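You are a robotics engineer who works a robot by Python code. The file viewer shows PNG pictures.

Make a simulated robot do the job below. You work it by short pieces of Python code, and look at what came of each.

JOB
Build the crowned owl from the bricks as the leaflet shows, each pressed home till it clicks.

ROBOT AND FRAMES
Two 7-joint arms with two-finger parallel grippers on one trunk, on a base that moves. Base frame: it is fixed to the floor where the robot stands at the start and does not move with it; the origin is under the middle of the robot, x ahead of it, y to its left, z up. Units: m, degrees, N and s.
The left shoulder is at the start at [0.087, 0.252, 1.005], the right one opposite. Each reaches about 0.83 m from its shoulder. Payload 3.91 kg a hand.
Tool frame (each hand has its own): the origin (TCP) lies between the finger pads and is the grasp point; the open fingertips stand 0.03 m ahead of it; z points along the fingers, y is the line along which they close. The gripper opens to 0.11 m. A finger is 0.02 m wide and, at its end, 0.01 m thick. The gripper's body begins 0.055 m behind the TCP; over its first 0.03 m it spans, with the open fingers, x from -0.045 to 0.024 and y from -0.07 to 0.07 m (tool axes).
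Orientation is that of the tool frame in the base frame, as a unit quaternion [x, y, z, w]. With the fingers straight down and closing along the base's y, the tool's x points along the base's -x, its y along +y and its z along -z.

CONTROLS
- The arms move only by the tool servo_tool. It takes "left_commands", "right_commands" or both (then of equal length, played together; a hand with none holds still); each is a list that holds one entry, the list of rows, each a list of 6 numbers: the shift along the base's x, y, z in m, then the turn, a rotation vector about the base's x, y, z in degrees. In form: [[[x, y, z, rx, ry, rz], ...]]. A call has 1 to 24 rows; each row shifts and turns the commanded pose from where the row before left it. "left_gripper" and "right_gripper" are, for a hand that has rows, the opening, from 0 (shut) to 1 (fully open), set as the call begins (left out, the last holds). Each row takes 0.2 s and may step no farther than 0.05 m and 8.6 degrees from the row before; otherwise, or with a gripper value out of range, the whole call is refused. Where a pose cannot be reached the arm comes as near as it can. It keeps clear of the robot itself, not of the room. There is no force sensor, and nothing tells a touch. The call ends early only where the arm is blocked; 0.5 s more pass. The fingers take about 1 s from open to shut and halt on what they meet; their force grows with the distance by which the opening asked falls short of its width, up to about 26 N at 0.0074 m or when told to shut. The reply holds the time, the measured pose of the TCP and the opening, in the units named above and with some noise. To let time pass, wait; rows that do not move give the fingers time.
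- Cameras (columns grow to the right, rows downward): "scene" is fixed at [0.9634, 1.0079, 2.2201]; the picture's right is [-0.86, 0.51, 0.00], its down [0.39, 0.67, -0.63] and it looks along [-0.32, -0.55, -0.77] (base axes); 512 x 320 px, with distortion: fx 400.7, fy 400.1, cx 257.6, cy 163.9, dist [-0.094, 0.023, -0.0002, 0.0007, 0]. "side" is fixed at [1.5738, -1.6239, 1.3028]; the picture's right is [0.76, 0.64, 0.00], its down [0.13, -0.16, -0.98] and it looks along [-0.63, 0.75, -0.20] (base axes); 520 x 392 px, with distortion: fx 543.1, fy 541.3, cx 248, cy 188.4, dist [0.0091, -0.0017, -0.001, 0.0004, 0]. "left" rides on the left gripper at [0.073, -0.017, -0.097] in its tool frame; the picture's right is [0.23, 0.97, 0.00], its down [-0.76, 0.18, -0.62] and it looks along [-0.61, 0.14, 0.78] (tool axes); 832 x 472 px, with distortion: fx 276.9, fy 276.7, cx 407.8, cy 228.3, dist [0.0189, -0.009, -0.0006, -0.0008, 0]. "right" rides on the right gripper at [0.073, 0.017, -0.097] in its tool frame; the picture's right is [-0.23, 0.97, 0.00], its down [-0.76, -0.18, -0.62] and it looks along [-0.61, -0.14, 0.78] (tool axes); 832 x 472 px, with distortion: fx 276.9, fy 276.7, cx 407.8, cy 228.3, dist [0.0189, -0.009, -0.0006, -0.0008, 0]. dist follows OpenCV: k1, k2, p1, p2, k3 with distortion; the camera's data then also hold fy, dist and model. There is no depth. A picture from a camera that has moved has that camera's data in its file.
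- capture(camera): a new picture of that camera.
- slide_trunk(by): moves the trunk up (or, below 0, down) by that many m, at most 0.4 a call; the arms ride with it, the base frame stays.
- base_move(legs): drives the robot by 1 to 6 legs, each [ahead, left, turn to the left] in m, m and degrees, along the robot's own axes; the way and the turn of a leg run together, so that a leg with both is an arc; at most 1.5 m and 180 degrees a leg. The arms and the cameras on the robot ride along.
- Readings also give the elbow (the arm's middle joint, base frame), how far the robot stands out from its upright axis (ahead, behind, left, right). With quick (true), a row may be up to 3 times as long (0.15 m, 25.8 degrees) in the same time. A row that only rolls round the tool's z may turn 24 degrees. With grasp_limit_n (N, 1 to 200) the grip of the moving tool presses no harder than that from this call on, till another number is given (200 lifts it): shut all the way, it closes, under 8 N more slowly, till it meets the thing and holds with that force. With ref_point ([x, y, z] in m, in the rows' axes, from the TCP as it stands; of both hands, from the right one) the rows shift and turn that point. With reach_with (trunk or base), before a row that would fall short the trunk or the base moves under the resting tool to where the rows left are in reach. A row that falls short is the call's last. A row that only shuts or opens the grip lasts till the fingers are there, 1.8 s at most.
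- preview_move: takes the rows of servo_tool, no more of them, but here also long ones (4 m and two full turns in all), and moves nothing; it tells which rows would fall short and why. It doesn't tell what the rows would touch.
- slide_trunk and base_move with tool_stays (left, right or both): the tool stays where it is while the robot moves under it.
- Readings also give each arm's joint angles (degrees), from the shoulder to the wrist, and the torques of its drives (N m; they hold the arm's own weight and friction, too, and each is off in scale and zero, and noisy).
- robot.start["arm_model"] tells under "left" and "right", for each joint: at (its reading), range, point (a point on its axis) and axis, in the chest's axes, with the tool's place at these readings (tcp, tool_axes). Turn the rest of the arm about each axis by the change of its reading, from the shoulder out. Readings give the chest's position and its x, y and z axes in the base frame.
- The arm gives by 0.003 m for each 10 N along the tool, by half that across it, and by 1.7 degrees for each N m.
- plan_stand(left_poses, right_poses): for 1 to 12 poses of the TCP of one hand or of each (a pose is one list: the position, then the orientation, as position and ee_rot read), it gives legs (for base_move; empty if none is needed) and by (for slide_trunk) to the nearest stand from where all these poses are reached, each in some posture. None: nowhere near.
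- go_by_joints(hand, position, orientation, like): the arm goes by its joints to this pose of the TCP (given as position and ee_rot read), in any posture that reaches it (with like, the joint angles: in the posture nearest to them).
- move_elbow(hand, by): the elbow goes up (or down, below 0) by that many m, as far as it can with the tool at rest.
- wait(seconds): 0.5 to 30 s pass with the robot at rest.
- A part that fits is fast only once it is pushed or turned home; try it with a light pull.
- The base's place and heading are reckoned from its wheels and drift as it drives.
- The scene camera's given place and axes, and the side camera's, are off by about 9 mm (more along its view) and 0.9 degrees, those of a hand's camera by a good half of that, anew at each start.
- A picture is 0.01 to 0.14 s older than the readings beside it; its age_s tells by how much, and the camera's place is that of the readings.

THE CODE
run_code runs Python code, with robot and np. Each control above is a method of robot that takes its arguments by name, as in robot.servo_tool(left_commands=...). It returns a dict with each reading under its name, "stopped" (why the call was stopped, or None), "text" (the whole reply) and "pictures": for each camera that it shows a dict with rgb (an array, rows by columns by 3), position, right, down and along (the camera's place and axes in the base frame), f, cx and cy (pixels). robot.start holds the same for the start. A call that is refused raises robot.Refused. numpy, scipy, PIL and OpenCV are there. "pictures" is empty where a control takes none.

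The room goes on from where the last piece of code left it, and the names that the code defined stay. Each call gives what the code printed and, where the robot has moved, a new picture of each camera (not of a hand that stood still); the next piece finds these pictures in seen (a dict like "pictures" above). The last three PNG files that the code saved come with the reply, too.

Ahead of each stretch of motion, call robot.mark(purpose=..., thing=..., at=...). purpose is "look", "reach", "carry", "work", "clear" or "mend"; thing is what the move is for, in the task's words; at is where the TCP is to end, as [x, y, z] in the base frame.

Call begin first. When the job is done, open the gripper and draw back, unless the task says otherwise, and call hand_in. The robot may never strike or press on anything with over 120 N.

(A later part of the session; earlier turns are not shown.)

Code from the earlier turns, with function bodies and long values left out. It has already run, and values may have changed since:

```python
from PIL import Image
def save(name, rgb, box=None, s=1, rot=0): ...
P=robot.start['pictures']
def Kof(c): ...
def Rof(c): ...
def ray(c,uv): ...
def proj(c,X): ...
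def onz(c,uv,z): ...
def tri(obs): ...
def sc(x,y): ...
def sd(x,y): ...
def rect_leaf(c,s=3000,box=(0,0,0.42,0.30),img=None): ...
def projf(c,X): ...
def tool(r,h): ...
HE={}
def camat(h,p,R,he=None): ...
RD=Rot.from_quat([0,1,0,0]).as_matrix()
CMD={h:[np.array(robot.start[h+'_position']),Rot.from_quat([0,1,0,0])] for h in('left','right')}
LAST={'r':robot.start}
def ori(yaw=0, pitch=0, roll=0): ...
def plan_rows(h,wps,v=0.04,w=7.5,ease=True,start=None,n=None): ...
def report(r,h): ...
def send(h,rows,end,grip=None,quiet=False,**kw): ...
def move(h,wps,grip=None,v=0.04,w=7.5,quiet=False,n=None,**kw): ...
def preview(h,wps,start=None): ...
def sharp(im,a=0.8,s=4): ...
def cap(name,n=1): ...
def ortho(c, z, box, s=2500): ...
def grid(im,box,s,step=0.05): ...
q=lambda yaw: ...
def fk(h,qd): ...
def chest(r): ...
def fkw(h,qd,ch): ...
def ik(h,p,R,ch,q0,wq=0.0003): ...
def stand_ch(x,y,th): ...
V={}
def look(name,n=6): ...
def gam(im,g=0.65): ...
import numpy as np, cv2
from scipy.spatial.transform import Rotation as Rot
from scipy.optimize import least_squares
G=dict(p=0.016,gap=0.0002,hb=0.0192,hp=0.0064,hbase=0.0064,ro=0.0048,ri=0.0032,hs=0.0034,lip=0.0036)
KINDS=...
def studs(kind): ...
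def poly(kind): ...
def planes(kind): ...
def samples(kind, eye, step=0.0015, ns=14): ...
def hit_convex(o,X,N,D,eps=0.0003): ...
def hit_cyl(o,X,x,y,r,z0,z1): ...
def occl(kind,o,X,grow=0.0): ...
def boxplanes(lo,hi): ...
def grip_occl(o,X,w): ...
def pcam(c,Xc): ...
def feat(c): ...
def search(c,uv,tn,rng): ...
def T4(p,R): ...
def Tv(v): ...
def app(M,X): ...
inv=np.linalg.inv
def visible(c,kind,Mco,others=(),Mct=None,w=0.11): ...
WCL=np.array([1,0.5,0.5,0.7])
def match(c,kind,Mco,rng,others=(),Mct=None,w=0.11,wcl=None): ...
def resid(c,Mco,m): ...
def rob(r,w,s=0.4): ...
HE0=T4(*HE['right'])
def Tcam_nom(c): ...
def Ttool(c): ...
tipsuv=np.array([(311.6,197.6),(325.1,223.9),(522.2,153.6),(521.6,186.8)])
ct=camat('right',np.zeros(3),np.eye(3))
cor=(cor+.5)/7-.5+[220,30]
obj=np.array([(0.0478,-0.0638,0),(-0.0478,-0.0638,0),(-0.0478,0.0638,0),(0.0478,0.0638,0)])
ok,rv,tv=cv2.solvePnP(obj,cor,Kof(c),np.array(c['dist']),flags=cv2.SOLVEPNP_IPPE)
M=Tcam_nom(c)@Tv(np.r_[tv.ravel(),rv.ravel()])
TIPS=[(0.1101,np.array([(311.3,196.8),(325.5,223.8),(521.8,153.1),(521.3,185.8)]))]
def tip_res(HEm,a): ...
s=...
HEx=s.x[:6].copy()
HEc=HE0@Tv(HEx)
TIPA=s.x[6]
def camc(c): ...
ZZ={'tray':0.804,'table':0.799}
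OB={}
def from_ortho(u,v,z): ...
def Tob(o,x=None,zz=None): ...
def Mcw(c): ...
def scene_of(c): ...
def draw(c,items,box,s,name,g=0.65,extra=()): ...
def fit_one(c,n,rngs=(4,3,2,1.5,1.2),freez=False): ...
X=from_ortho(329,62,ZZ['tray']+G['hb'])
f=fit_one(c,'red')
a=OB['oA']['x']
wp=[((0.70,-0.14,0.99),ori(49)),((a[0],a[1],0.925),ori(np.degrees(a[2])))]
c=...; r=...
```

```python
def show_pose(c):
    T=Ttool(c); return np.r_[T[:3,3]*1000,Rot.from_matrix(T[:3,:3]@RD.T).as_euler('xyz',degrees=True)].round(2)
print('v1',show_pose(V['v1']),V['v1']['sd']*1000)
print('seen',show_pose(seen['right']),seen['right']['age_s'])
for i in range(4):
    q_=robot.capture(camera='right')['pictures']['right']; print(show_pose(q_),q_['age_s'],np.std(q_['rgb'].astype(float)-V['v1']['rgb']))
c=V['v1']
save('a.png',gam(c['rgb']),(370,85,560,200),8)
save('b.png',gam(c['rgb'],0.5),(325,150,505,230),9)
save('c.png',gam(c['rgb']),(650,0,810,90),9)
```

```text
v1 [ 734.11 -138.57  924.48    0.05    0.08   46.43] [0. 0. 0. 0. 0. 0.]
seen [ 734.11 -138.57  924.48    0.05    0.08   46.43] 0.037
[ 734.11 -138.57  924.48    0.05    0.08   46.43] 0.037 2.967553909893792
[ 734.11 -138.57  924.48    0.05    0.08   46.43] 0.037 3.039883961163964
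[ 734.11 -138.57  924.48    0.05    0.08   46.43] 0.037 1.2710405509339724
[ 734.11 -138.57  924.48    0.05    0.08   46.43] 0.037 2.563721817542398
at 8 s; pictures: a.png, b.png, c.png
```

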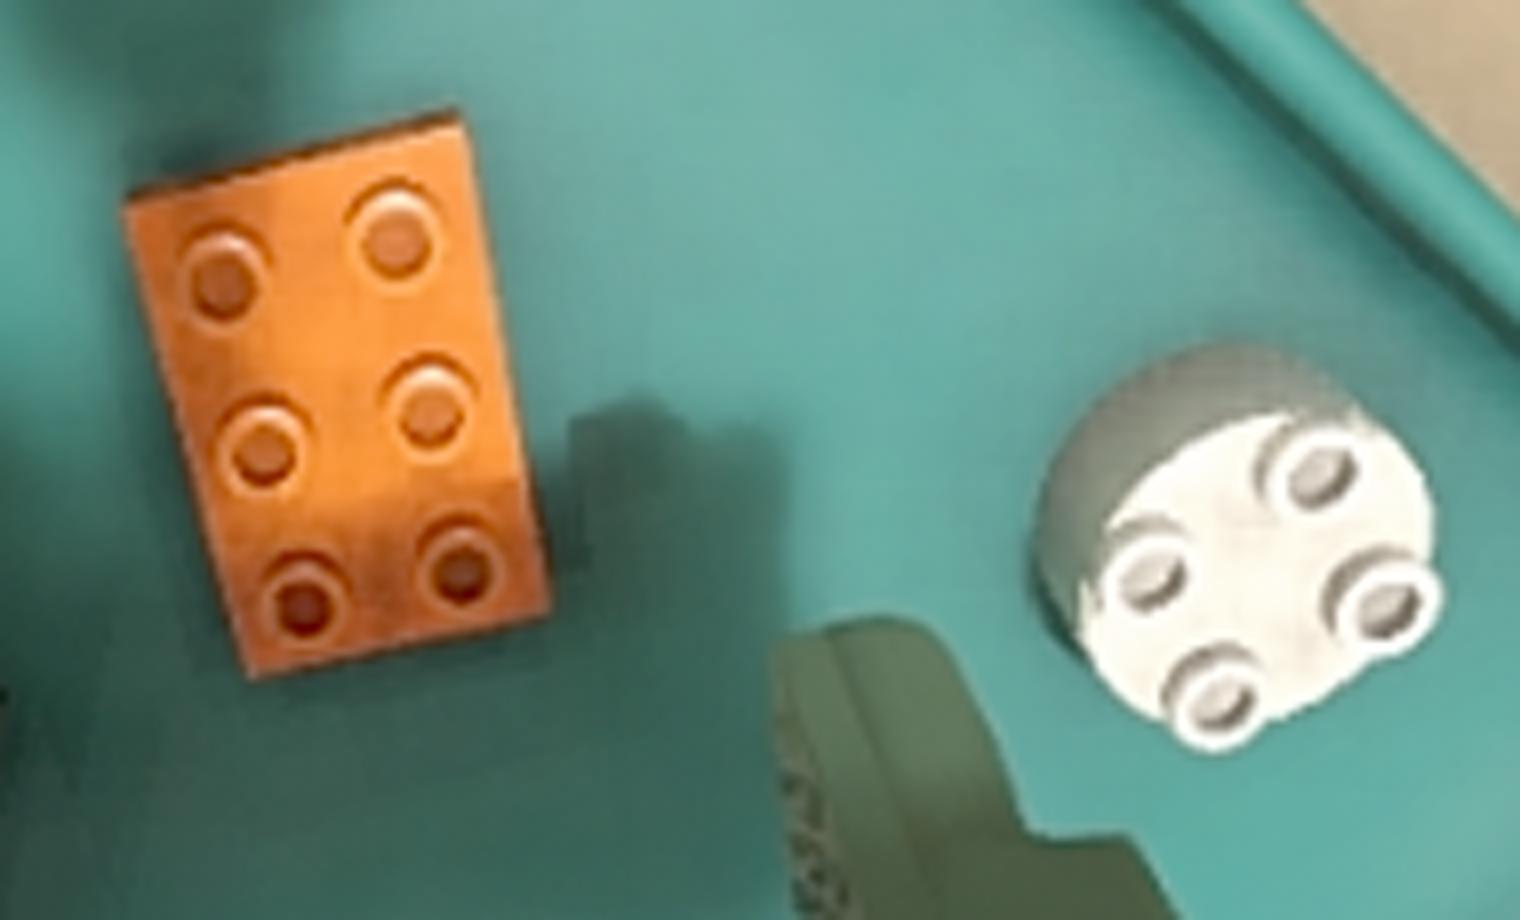

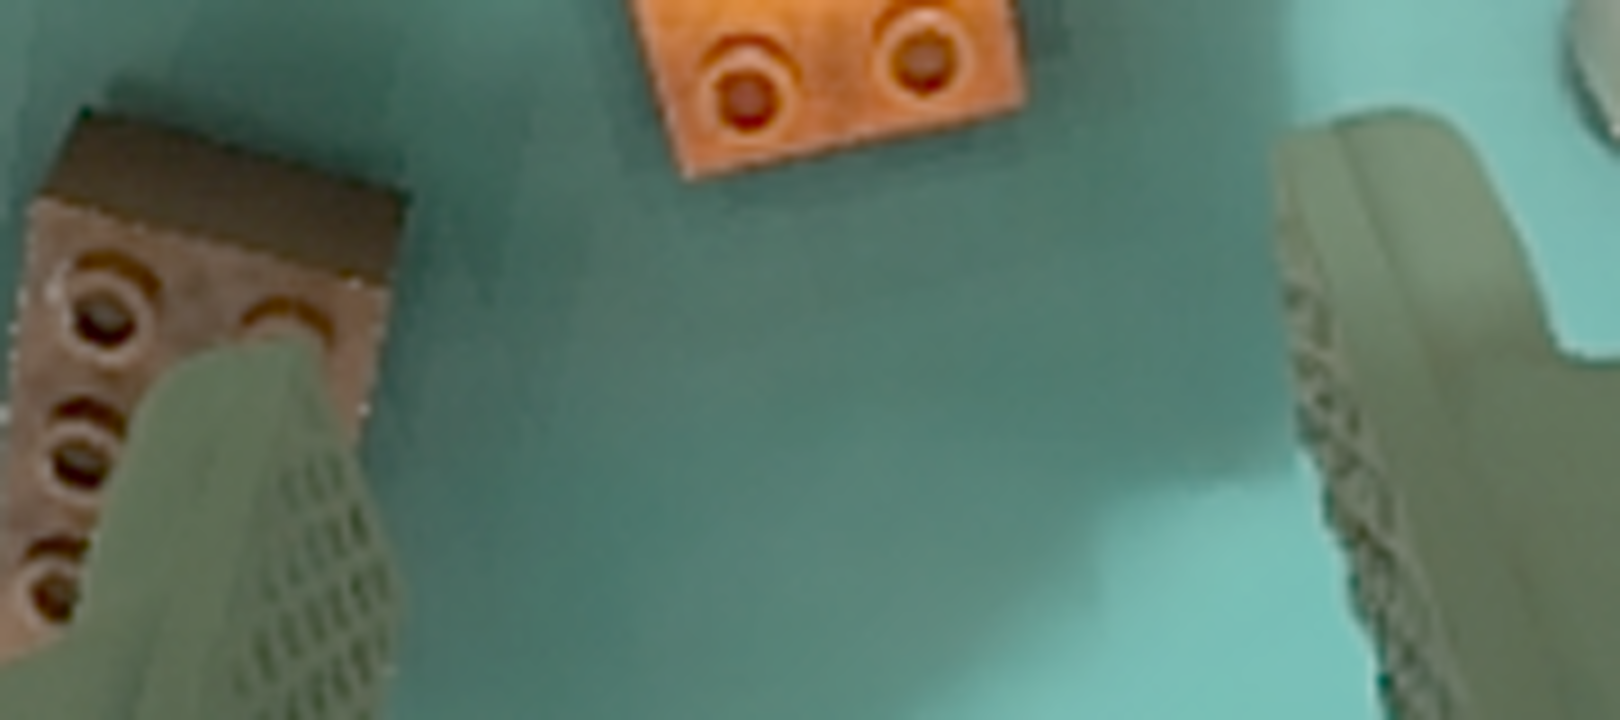

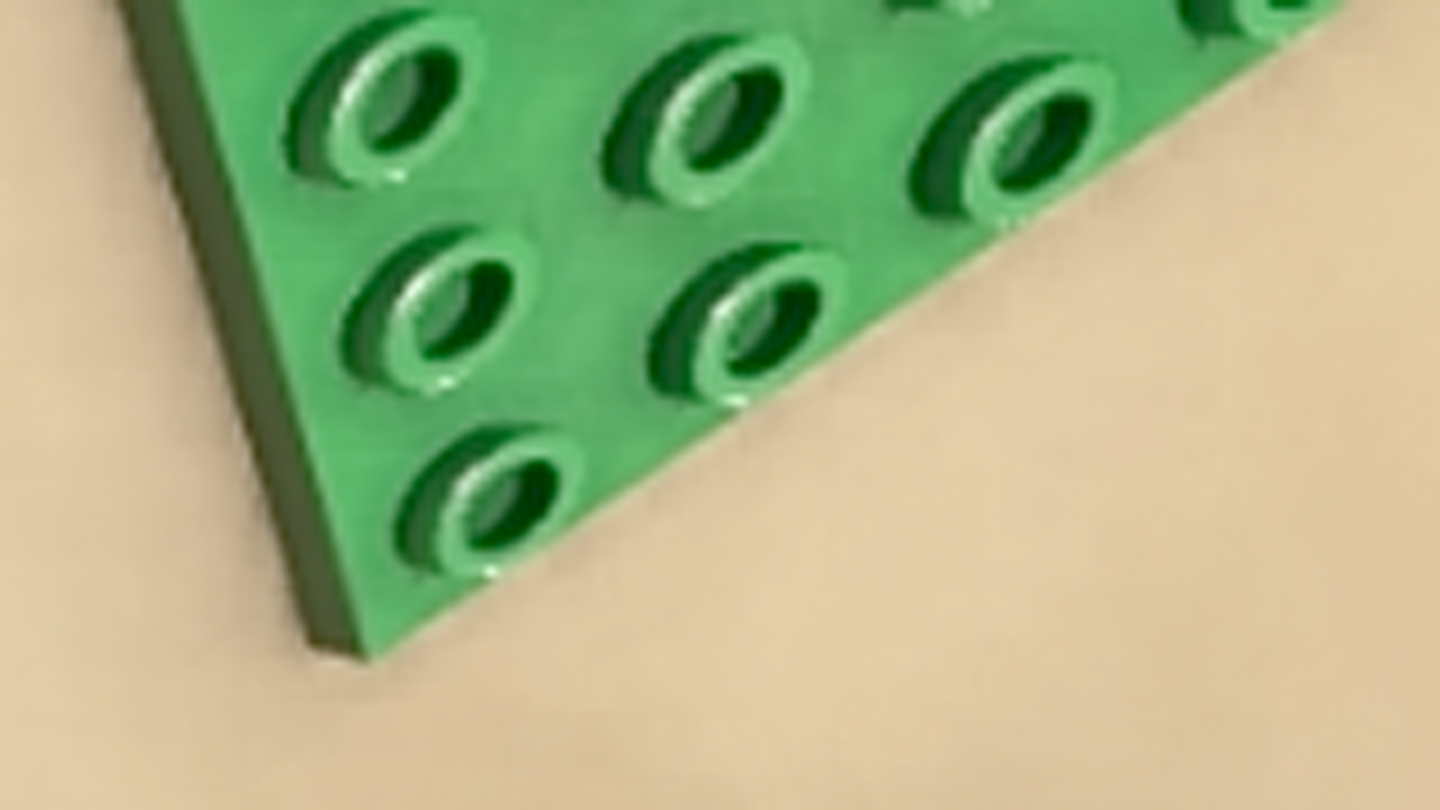

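```python
def match(c,kind,Mco,rng,others=(),Mct=None,w=0.11,wcl=None):
    wcl=WCL if wcl is None else np.array(wcl)
    P_,T,C,uv=visible(c,kind,Mco,others,Mct,w)
    k=wcl[C]>0; P_,T,C,uv=P_[k],T[k],C[k],uv[k]
    if len(P_)<8: return None
    t=pcam(c,app(Mco,P_+T*1e-4))-uv; t/=np.linalg.norm(t,axis=1,keepdims=True)+1e-12
    q,n,g=search(c,uv,t,rng); wt=np.clip((g-2)/18,0,1)*wcl[C]
    k=wt>0.03
    return dict(P=P_[k],T=T[k],q=q[k],n=n[k],w=wt[k],C=C[k],k=kind) if k.sum()>=6 else None
GK=['hb','hp','hbase','hs','ro','ri','gap']
def adjP(m,dg):
    Pp=m['P'].copy(); C=m['C']; hk=KINDS[m['k']][2]; a,prof,H=poly(m['k']); st=(C==1)|(C==2)
    Pp[st,2]+=dg[hk]+dg['hs']; Pp[~st,2]*=1+dg[hk]/H
    rad=np.c_[m['T'][:,1],-m['T'][:,0]]
    Pp[C==1,:2]+=dg['ro']*rad[C==1]; Pp[C==2,:2]+=dg['ri']*rad[C==2]
    Pp[~st,0]*=1-dg['gap']/a; Pp[~st,1]*=1-dg['gap']/prof[1,0]
    return Pp
def bundle(views,rngs=(3,2,1.5,1.2),geom=True,sp=0.0003,sr=0.0008,verbose=True):
    global HEc,HEx,TIPA
    for rg in rngs:
        Ms=[]
        for vn in views:
            c=V[vn]; c.setdefault('d',np.zeros(6)); sc_=scene_of(c)
            for n,(k,M) in sc_.items():
                if n in('red',): continue
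                m=match(c,k,M,rg,[v for mm,v in sc_.items() if mm!=n],inv(HEc),c['w'],wcl=(1,0,0,0.7) if rg>2.5 else None)
                if m is not None and len(m['w'])>25:
                    if len(m['w'])>400: m['w']=m['w']*400/len(m['w'])
                    Ms.append((vn,n,m))
        names=sorted({n for _,n,_ in Ms}); nv=len(views); TT={vn:Ttool(V[vn]) for vn in views}
        x0=np.r_[HEx,TIPA,ZZ['tray'],ZZ['table'],np.zeros(7),np.concatenate([V[v]['d'] for v in views]),np.concatenate([OB[n]['x'] for n in names])]
        i0=16+6*nv
        def f(x):
            H=HE0@Tv(x[:6]); zz=dict(tray=x[7],table=x[8]); dg=dict(zip(GK,x[9:16]*geom))
            Mv={vn:inv(TT[vn]@Tv(x[16+6*i:22+6*i])@H) for i,vn in enumerate(views)}
            To={n:Tob(OB[n],x[i0+3*i:i0+3*i+3],zz) for i,n in enumerate(names)}
            out=[rob(((pcam(V[vn],app(Mv[vn]@To[n],adjP(m,dg)))-m['q'])*m['n']).sum(1),m['w'],0.3*rg)/1.0 for vn,n,m in Ms]
            d=x[16:i0].reshape(-1,6)
            return np.concatenate(out+[tip_res(H,x[6])/0.5,x[:3]/0.005,x[3:6]/0.008,x[9:16]/0.001,(d[:,:3]/sp).ravel(),(d[:,3:]/sr).ravel(),(x[i0:]-x0[i0:])*20])
        s=least_squares(f,x0,x_scale=0.001,max_nfev=12); x=s.x
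        HEx=x[:6].copy();HEc=HE0@Tv(HEx);TIPA=x[6];ZZ.update(tray=x[7],table=x[8])
        if geom:
            for k,v in zip(GK,x[9:16]): G[k]+=v
        for i,vn in enumerate(views): V[vn]['d']=x[16+6*i:22+6*i].copy()
        for i,n in enumerate(names): OB[n]['x']=x[i0+3*i:i0+3*i+3].copy()
    if verbose:
        sd=np.sqrt(np.diag(np.linalg.pinv(s.jac.T@s.jac)))
        print('HEx mm',(HEx[:3]*1e3).round(2),'deg',np.degrees(HEx[3:]).round(2),'sd',(sd[:3]*1e3).round(2),np.degrees(sd[3:6]).round(2),'tipa',round(TIPA,4))
        print('cam in tool',HEc[:3,3],'ZZ',{k:round(v,4) for k,v in ZZ.items()},sd[7:9]*1e3,{k:round(G[k]*1e3,2) for k in GK})
        print('tips',(tip_res(HEc,TIPA)).round(1))
        for vn in views:
            sc_=scene_of(V[vn])
            print(vn,(V[vn]['d'][:3]*1e3).round(2),np.degrees(V[vn]['d'][3:]).round(2),{n:round(float(np.sqrt(np.average(resid(V[vn],sc_[n][1],m)**2,weights=m['w']))),2) for v,n,m in Ms if v==vn})
G['hbase']=0.005; ZZ['table']+=0.002
import time; t0=time.time()
bundle(['v0','v1'],(4,3,3,2,1.5,1.2,1.2),sp=0.0005)
print(time.time()-t0)
c=V['v1']; draw(c,scene_of(c),(370,85,560,200),8,'a.png'); draw(c,scene_of(c),(0,0,310,200),5,'b.png'); draw(c,scene_of(c),(650,0,810,90),9,'c.png');
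```

```text
HEx mm [-3.57 -1.18 -2.2 ] deg [ 0.03 -0.38 -0.21] sd [0.29 0.31 0.36] [0.1  0.09 0.09] tipa 0.0093
cam in tool [ 0.0753  0.0147 -0.0977] ZZ {'tray': np.float64(0.805), 'table': np.float64(0.8054)} [0.755  0.7339] {'hb': np.float64(18.58), 'hp': np.float64(5.83), 'hbase': np.float64(-0.0), 'hs': np.float64(3.05), 'ro': np.float64(3.81), 'ri': np.float64(3.75), 'gap': np.float64(0.13)}
tips [-0.   0.  -0.1 -0.3  0.2 -0.  -0.1  0.3]
v0 [-0.21 -0.09 -0.13] [ 0.02 -0.01 -0.01] {'oA': 0.26, 'oB': 0.37, 'oC': 0.31, 'long': 0.32, 'cream': 0.3, 'yel': 0.38, 'decoy': 0.38, 'pA': 0.32, 'pB': 0.29, 'w1': 0.45, 'w2': 0.49, 'base': 0.52}
v1 [0.23 0.04 0.13] [-0.01  0.01  0.01] {'oA': 0.45, 'oB': 0.47, 'oC': 0.33, 'long': 0.38, 'cream': 0.31, 'yel': 0.4, 'decoy': 0.33, 'pA': 0.4, 'pB': 0.36, 'w1': 0.39, 'base': 0.28}
54.5263090133667
at 8 s; pictures: a.png, b.png, c.png
```

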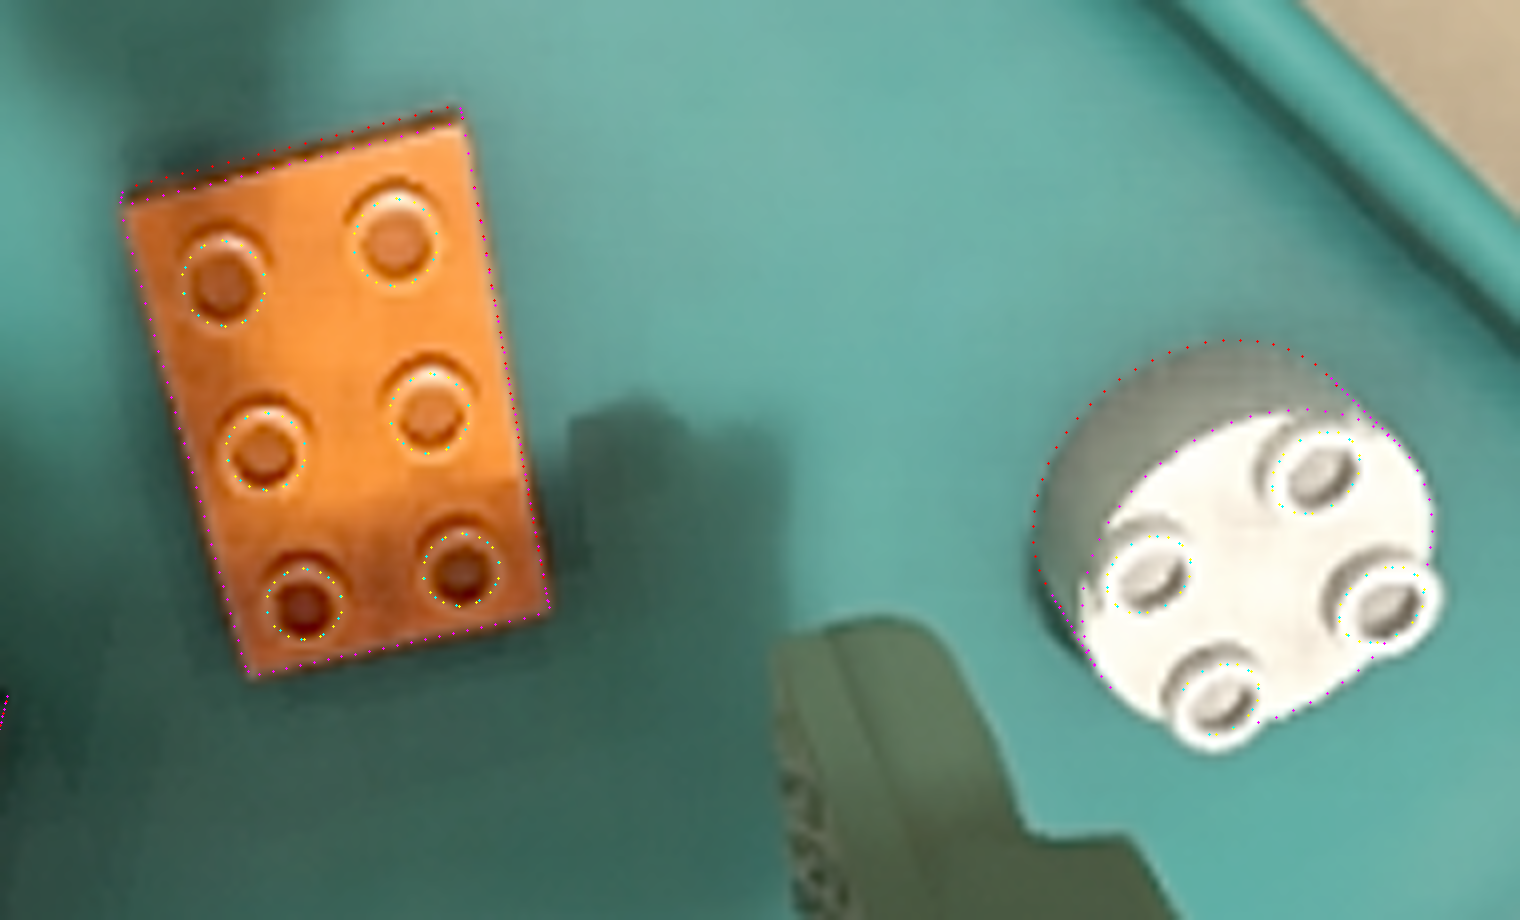

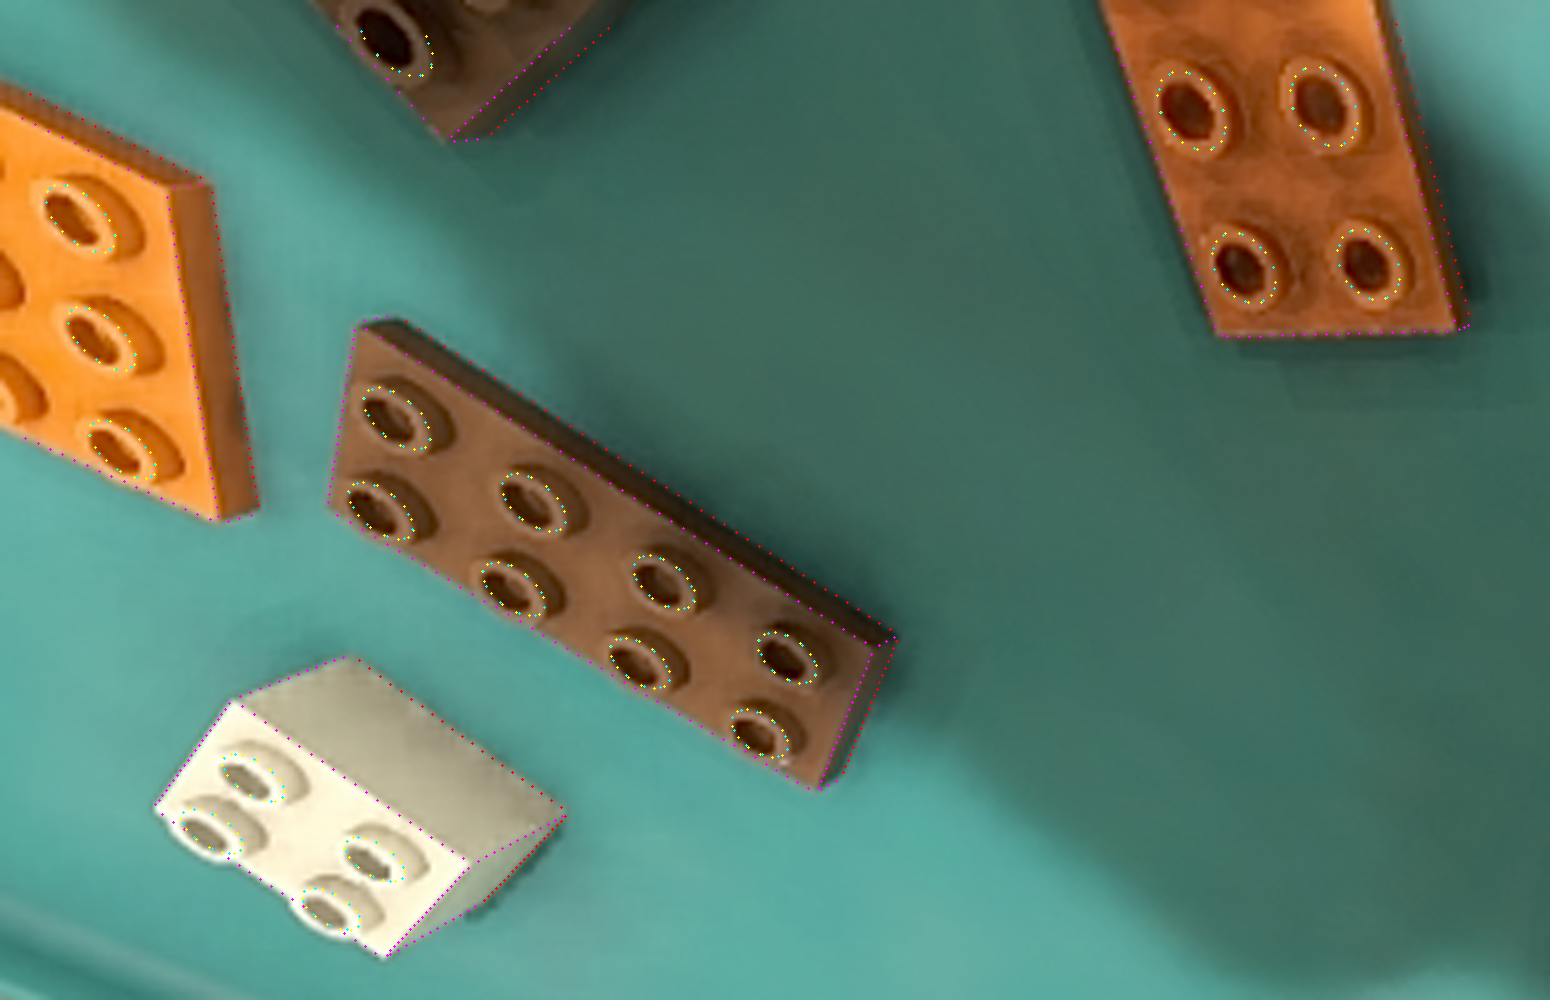

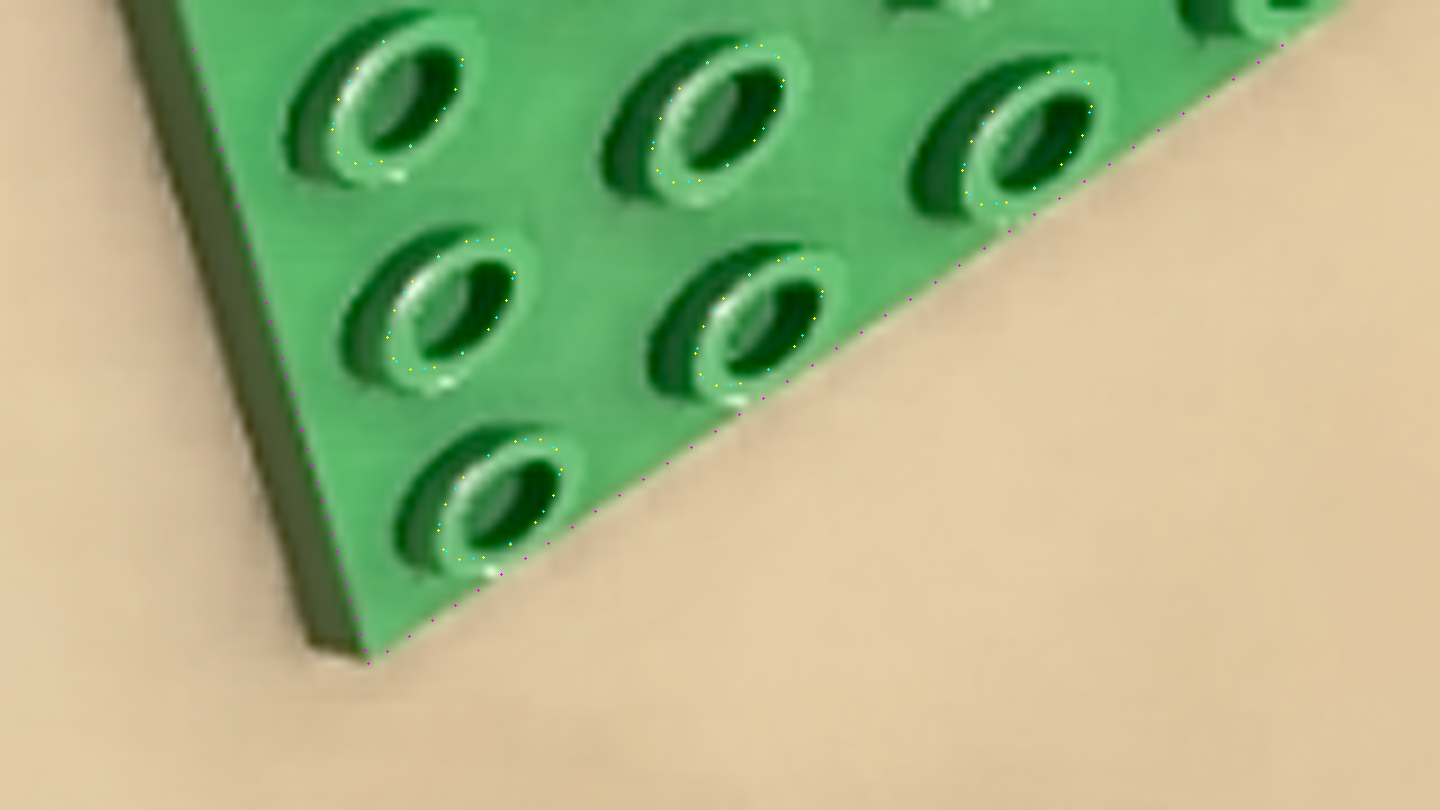

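```python
G.update(hb=0.0192,hp=0.0064,hbase=0.004,hs=0.0032,ro=0.0047,ri=0.003,gap=0.0002); ZZ['table']=0.8014; ZZ['tray']=0.8045
c=V['v1']; M=Mcw(c)@Tob(OB['base'])
print('px per mm',np.diff(pcam(c,app(M,np.array([[0.048,0.064,0],[0.048,0.064,0.001]]))),axis=0)*9)
_match=match
def match(c,kind,Mco,rng,others=(),Mct=None,w=0.11,wcl=None):
    wcl=WCL if wcl is None else np.array(wcl)
    pxmm=c['f']/np.linalg.norm(Mco[:3,3])*1e-3
    if rng<=1.0*pxmm*0.8 or not (wcl[1] or wcl[2]): return _match(c,kind,Mco,rng,others,Mct,w,wcl)
    a=_match(c,kind,Mco,rng,others,Mct,w,wcl*[1,0,0,1]); b=_match(c,kind,Mco,max(0.75,0.8*pxmm),others,Mct,w,wcl*[0,1,1,0])
    if a is None or b is None: return a or b
    return {k:(np.concatenate([a[k],b[k]]) if k!='k' else kind) for k in a}
bundle(['v0','v1'],(1.5,1.2),geom=False,sp=0.0005,verbose=False)
bundle(['v0','v1'],(1.0,1.0),geom=True,sp=0.0005)
draw(c,scene_of(c),(370,85,560,200),8,'a.png'); draw(c,scene_of(c),(0,0,310,200),5,'b.png'); draw(c,scene_of(c),(650,0,810,90),9,'c.png');
for n in OB: print(n,OB[n]['x'][:2],np.degrees(OB[n]['x'][2]).round(1))
```

```text
px per mm [[9.9489 2.441 ]]
HEx mm [-3.48 -1.42 -2.22] deg [-0.07 -0.41 -0.17] sd [0.3  0.32 0.36] [0.11 0.1  0.1 ] tipa 0.0093
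cam in tool [ 0.0755  0.0149 -0.0975] ZZ {'tray': np.float64(0.805), 'table': np.float64(0.8009)} [0.7608 0.8158] {'hb': np.float64(18.53), 'hp': np.float64(5.85), 'hbase': np.float64(4.03), 'hs': np.float64(4.13), 'ro': np.float64(4.6), 'ri': np.float64(2.83), 'gap': np.float64(0.14)}
tips [-0.   0.1 -0.  -0.3  0.2 -0.1 -0.1  0.2]
v0 [-0.09  0.07 -0.15] [ 0.02 -0.01 -0.02] {'oA': 0.29, 'oB': 0.32, 'oC': 0.31, 'long': 0.32, 'cream': 0.29, 'yel': 0.36, 'decoy': 0.37, 'pA': 0.33, 'pB': 0.31, 'w1': 0.36, 'w2': 0.41, 'base': 0.45}
v1 [ 0.08 -0.09  0.15] [-0.01  0.01  0.02] {'oA': 0.18, 'oB': 0.21, 'oC': 0.24, 'long': 0.34, 'cream': 0.25, 'yel': 0.34, 'decoy': 0.36, 'pA': 0.3, 'pB': 0.27, 'w1': 0.25, 'base': 0.24}
oA [ 0.7355 -0.1378] 46.4
oB [ 0.7297 -0.2585] 34.8
oC [ 0.8384 -0.3898] 1.8
long [ 0.832  -0.1522] -73.3
cream [ 0.9013 -0.3552] -24.1
yel [ 0.9467 -0.1587] -25.6
red [ 0.956  -0.0622] -2.6
decoy [ 0.9519 -0.2275] -4.0
pA [ 0.7534 -0.3404] 58.8
pB [ 0.8402 -0.3255] -9.5
w1 [ 0.697  -0.0605] -19.2
w2 [ 0.6735 -0.3298] 7.9
base [ 0.5349 -0.0527] -13.3
at 8 s; pictures: a.png, b.png, c.png
```

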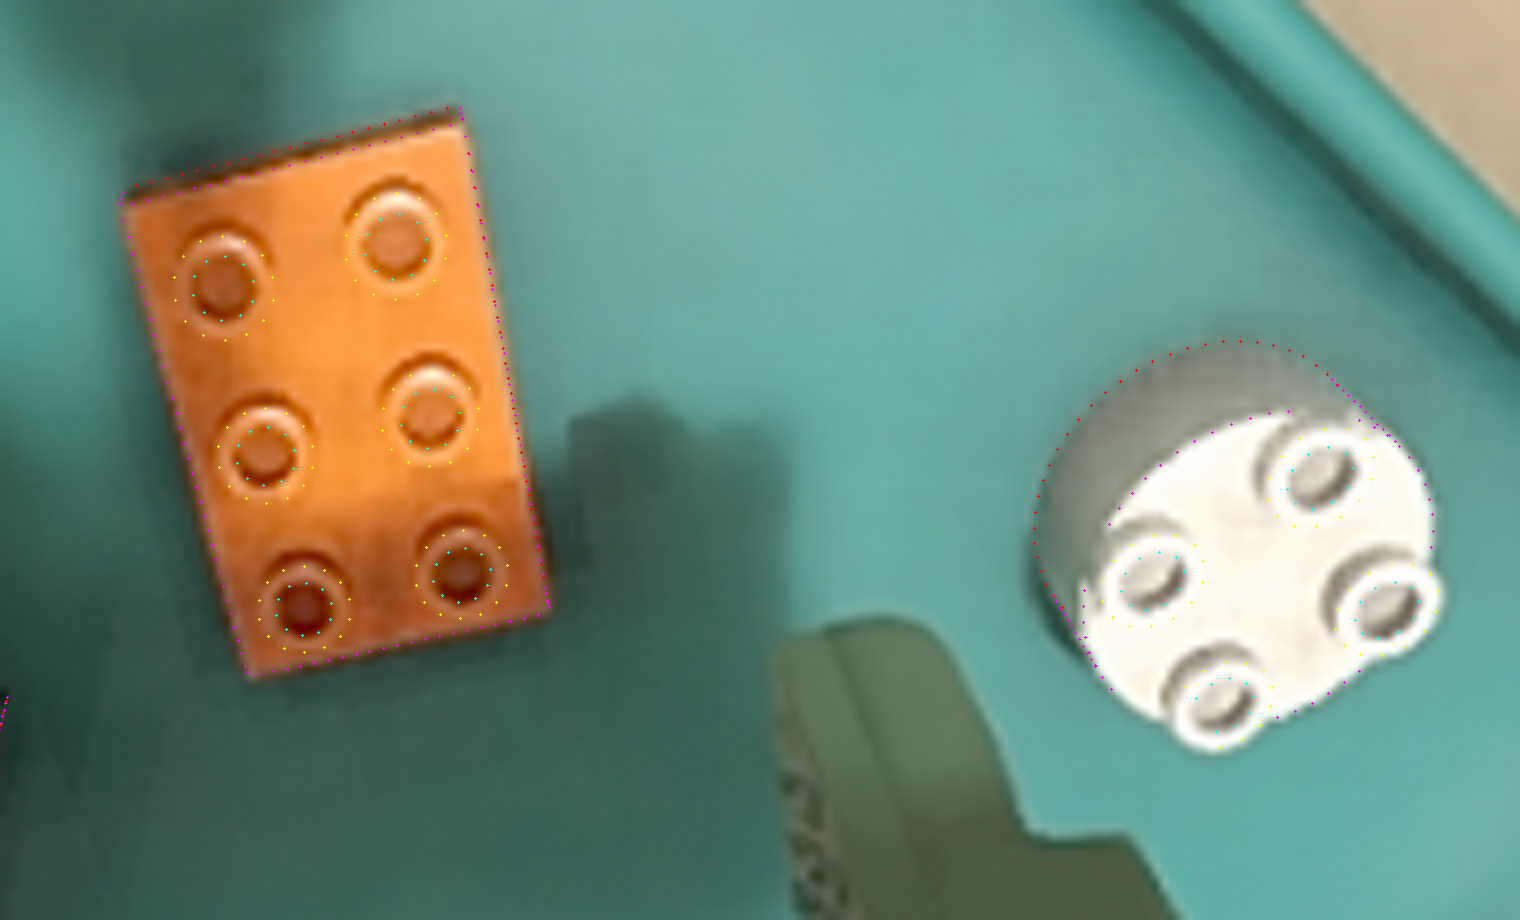

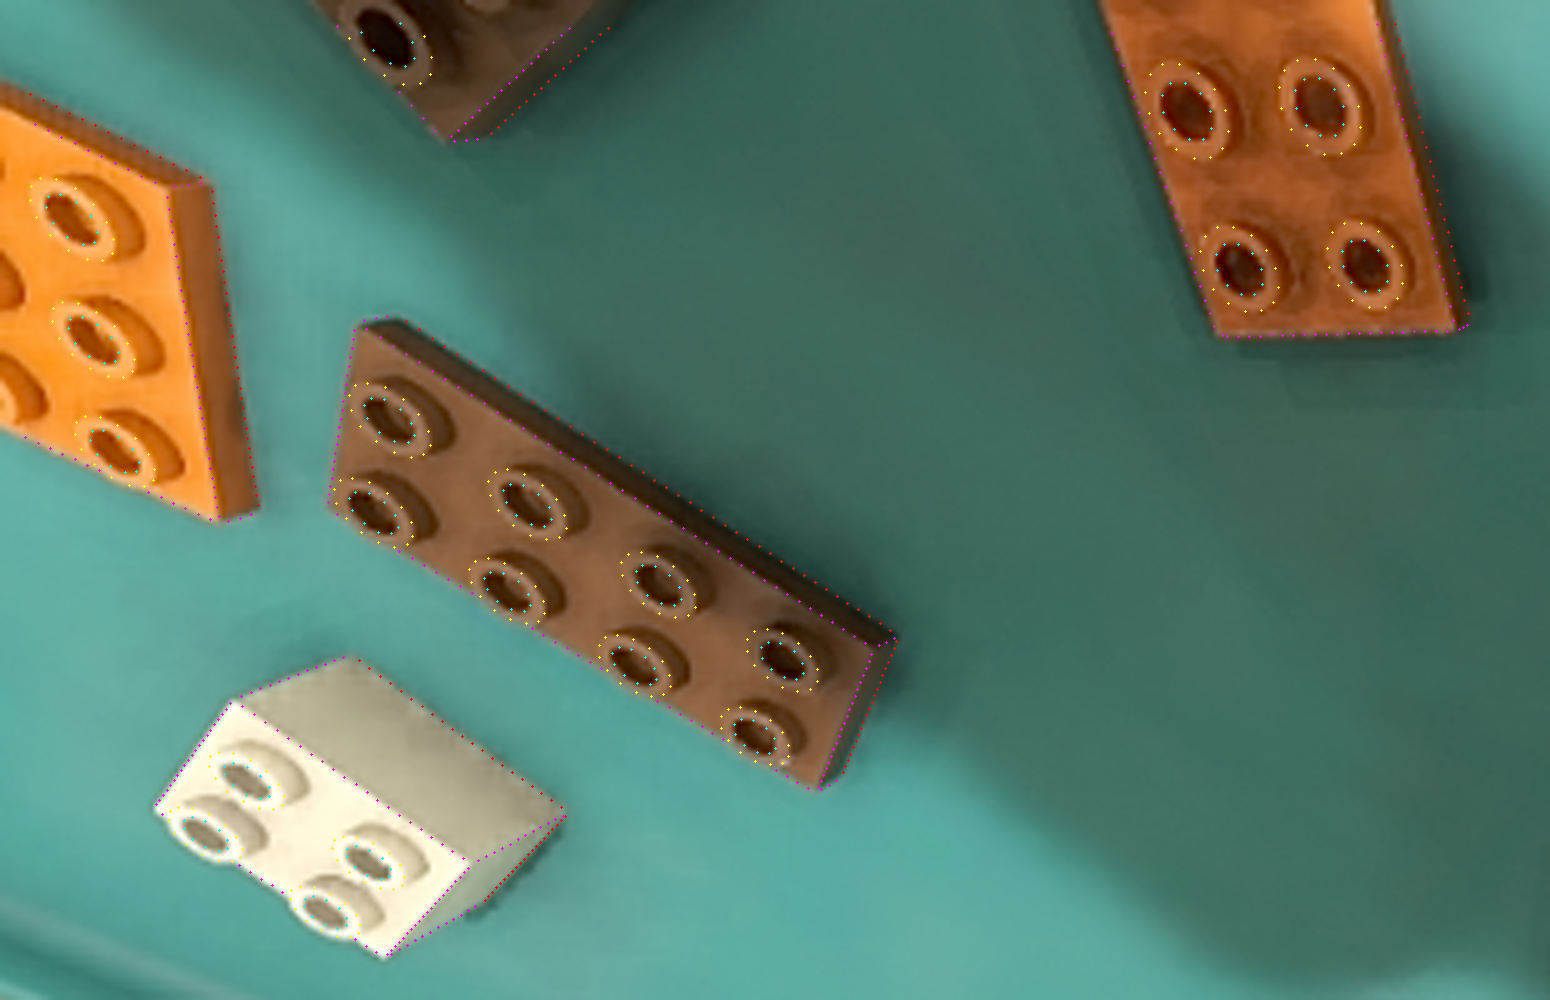

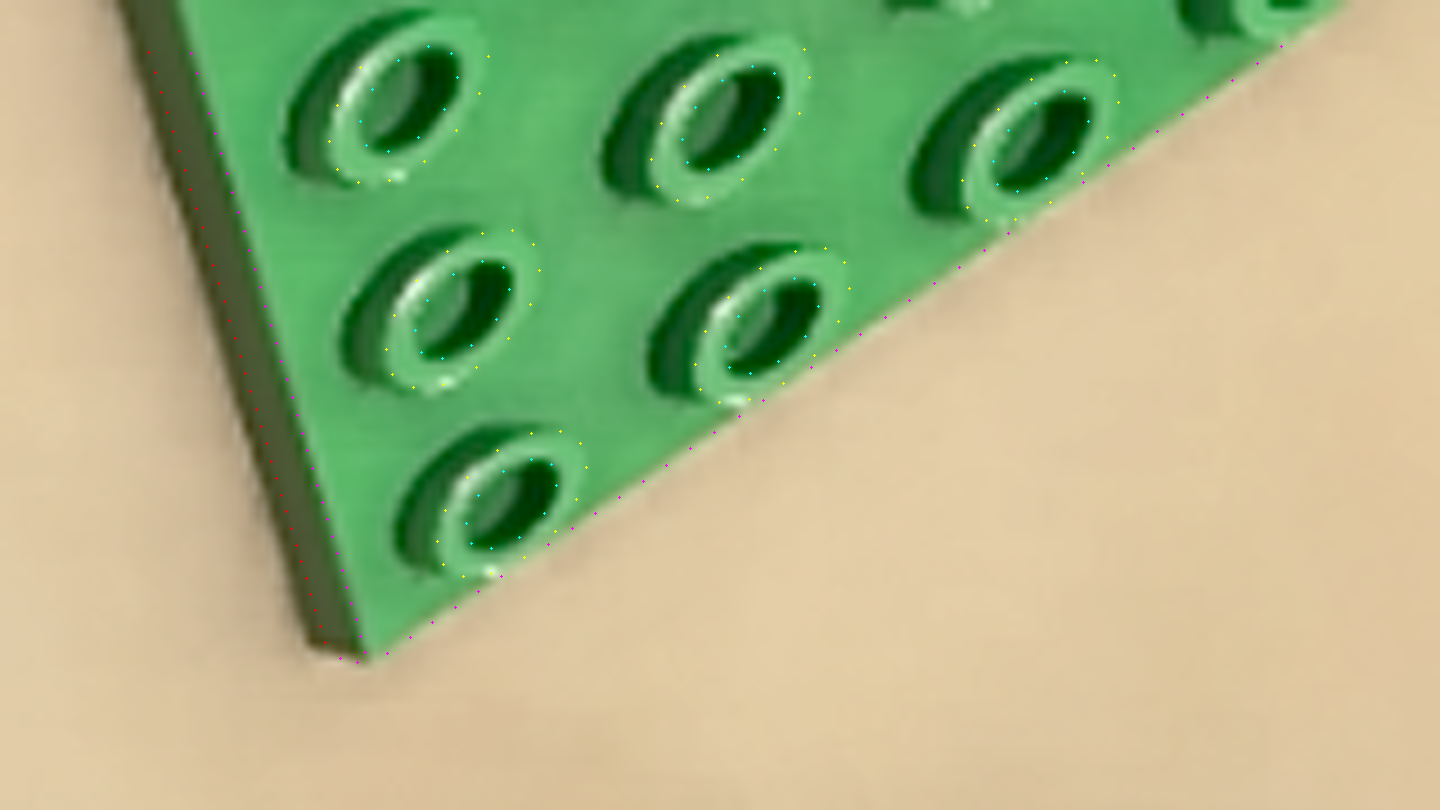

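```python
G['hbase']=G['hp']; ZZ['table']=0.8009+0.00403-G['hbase']
HE0_true=[]
def sync(c=None):
    c=c or cap('right',1); T=Ttool(c); CMD['right']=[T[:3,3].copy(),Rot.from_matrix(T[:3,:3])]; return T
HELD={}
def look(name,n=4):
    c=cap('right',n); r=LAST['r']; c['read']=tool(r,'right'); c['w']=r['right_grip_width']; c['q']=r['right_joint angles']; c['tau']=r['right_joint torques']
    c['obs']=[k for k in OB if k not in HELD]; c['d']=np.zeros(6); V[name]=c
    print(name,'tool',show_pose(c),'cmd err mm',((Ttool(c)[:3,3]-CMD['right'][0])*1e3).round(2),'read diff',((c['read'][0]-Ttool(c)[:3,3])*1e3).round(1)); return c
def fmt(f): return 'xy %s yaw %.2f dz %.2f rms %.2f n %d'%((f[0][:2]*1e3).round(2),np.degrees(f[0][2]),f[0][3]*1e3,f[1],f[2])
sync(V['v1'])
a=OB['oA']['x']
r=move('right',[((a[0],a[1],0.8435),ori(np.degrees(a[2])))],v=0.025)
c=look('v2')
print(a); print(fmt(fit_one(c,'oA'))); print(fmt(fit_one(c,'oA',freez=True)))
draw(c,scene_of(c),(320,110,520,250),7,'a.png');
```

```text
right t 9.1 p [ 0.7337 -0.1346  0.8432] err mm [-1.8  3.2 -0.3] deg [0.11 0.05 0.06] w 0.0556 stop None 
   q [142.1, 87.1, -102.3, 109.1, -87.7, 93.7, -144.9] tau [7.95, -3.22, 7.9, -0.48, -0.05, -0.02, 0.0]
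v2 tool [ 734.33 -137.2   843.7    -0.02   -0.07   46.47] cmd err mm [-1.15  0.63  0.2 ] read diff [-0.6  2.6 -0.5]
[ 0.7355 -0.1378  0.809 ]
xy [ 734.74 -137.9 ] yaw 46.45 dz 0.00 rms 0.24 n 301
xy [ 734.66 -137.96] yaw 46.46 dz 0.21 rms 0.24 n 301
at 9 s; pictures: scene, right, side, a.png
```

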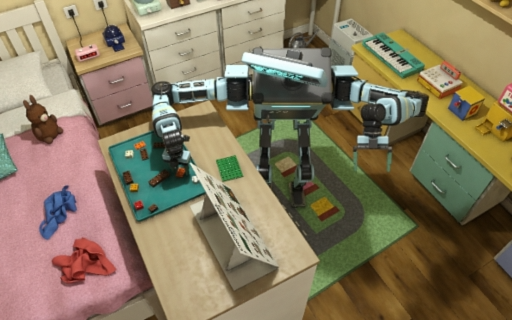

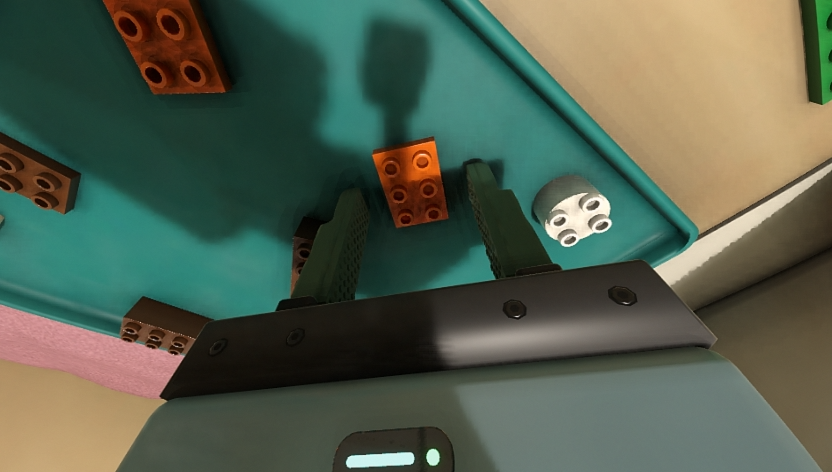

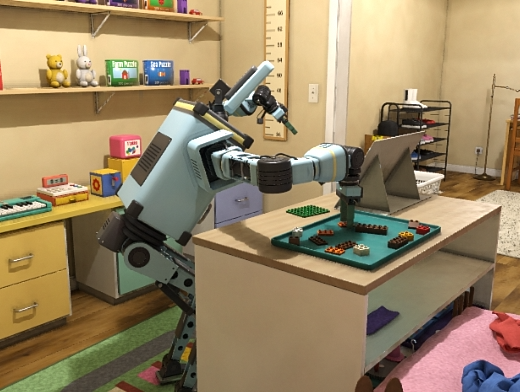

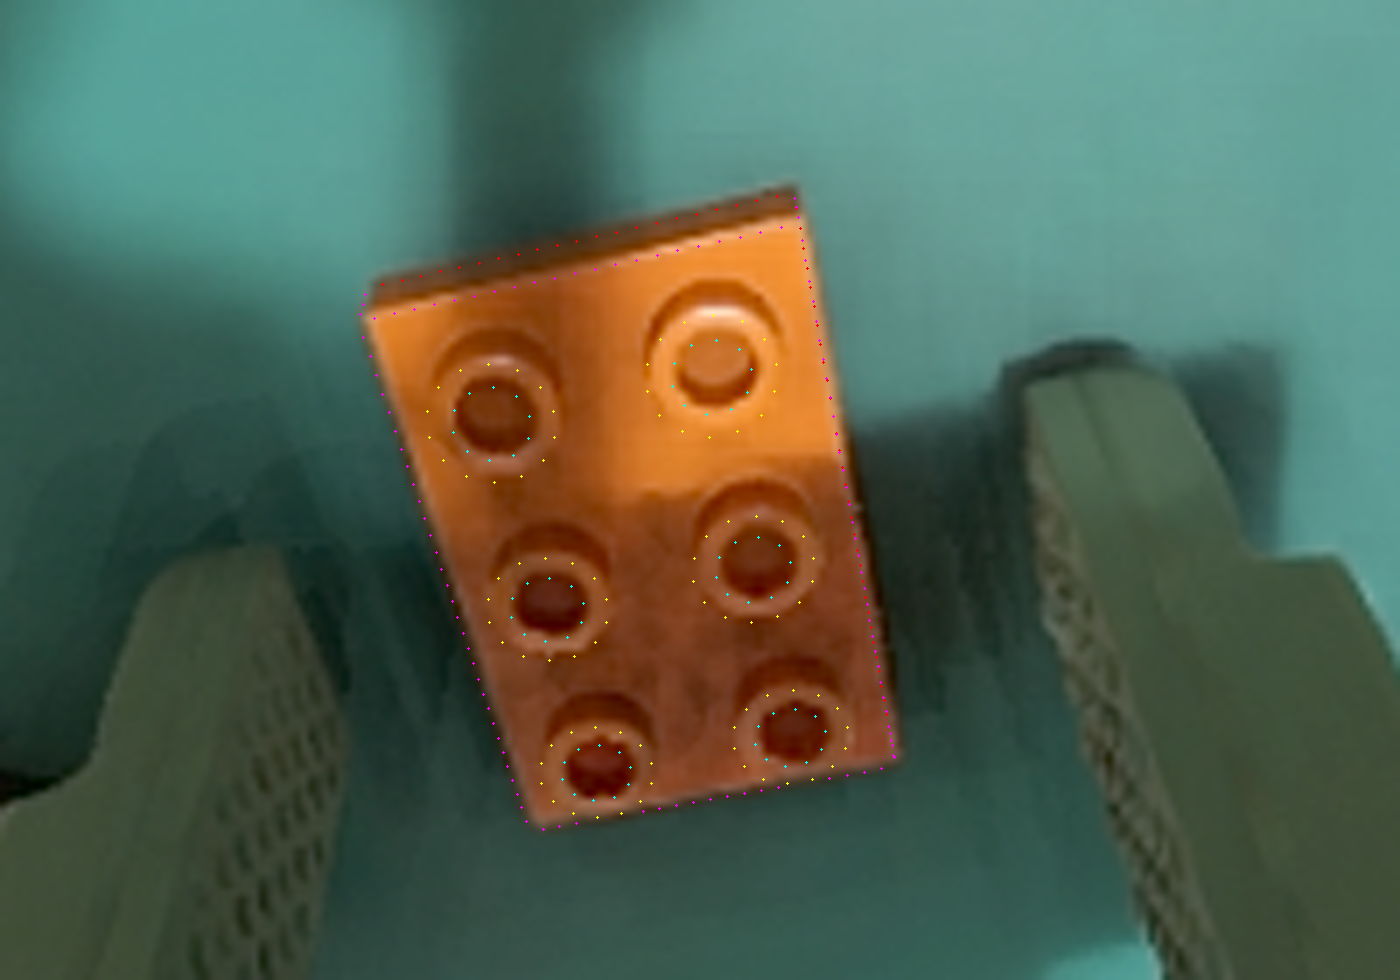

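```python
def grip(val,**kw):
    r=robot.servo_tool(right_commands=[[[0,0,0,0,0,0]]],right_gripper=float(val),**kw); LAST['r']=r; report(r,'right'); return r
f=fit_one(c,'oA'); OB['oA']['x']=f[0][:3]; a=f[0]
sync(c)
r=move('right',[((a[0],a[1],0.8372),ori(np.degrees(a[2])))],v=0.01)
r=grip(0)
c=look('v3')
print(fmt(fit_one(c,'oA'))); print(fmt(fit_one(c,'oA',freez=True)))
draw(c,scene_of(c),(320,110,520,250),7,'a.png');
```

```text
right t 9.7 p [ 0.7346 -0.137   0.8358] err mm [-0.1  0.9 -1.4] deg [ 0.   -0.   -0.04] w 0.0556 stop None 
   q [141.3, 87.4, -102.6, 109.2, -88.2, 92.7, -145.2] tau [7.71, -3.0, 7.47, -0.32, 0.04, 0.13, -0.01]
right t 10.5 p [ 0.7345 -0.1372  0.836 ] err mm [-0.2  0.7 -1.2] deg [ 0.05 -0.11 -0.04] w 0.031 stop None 
   q [141.3, 87.4, -102.5, 109.3, -88.3, 92.8, -145.2] tau [7.8, -3.1, 7.82, -0.71, -0.01, 0.04, -0.01]
v3 tool [ 733.98 -137.32  837.81   -0.06    0.     46.5 ] cmd err mm [-0.76  0.59  0.61] read diff [ 0.5  0.1 -1.8]
xy [ 734.6  -137.24] yaw 46.17 dz 0.00 rms 0.36 n 281
xy [ 734.36 -137.39] yaw 46.25 dz 0.57 rms 0.37 n 281
at 11 s; pictures: scene, right, side, a.png
```

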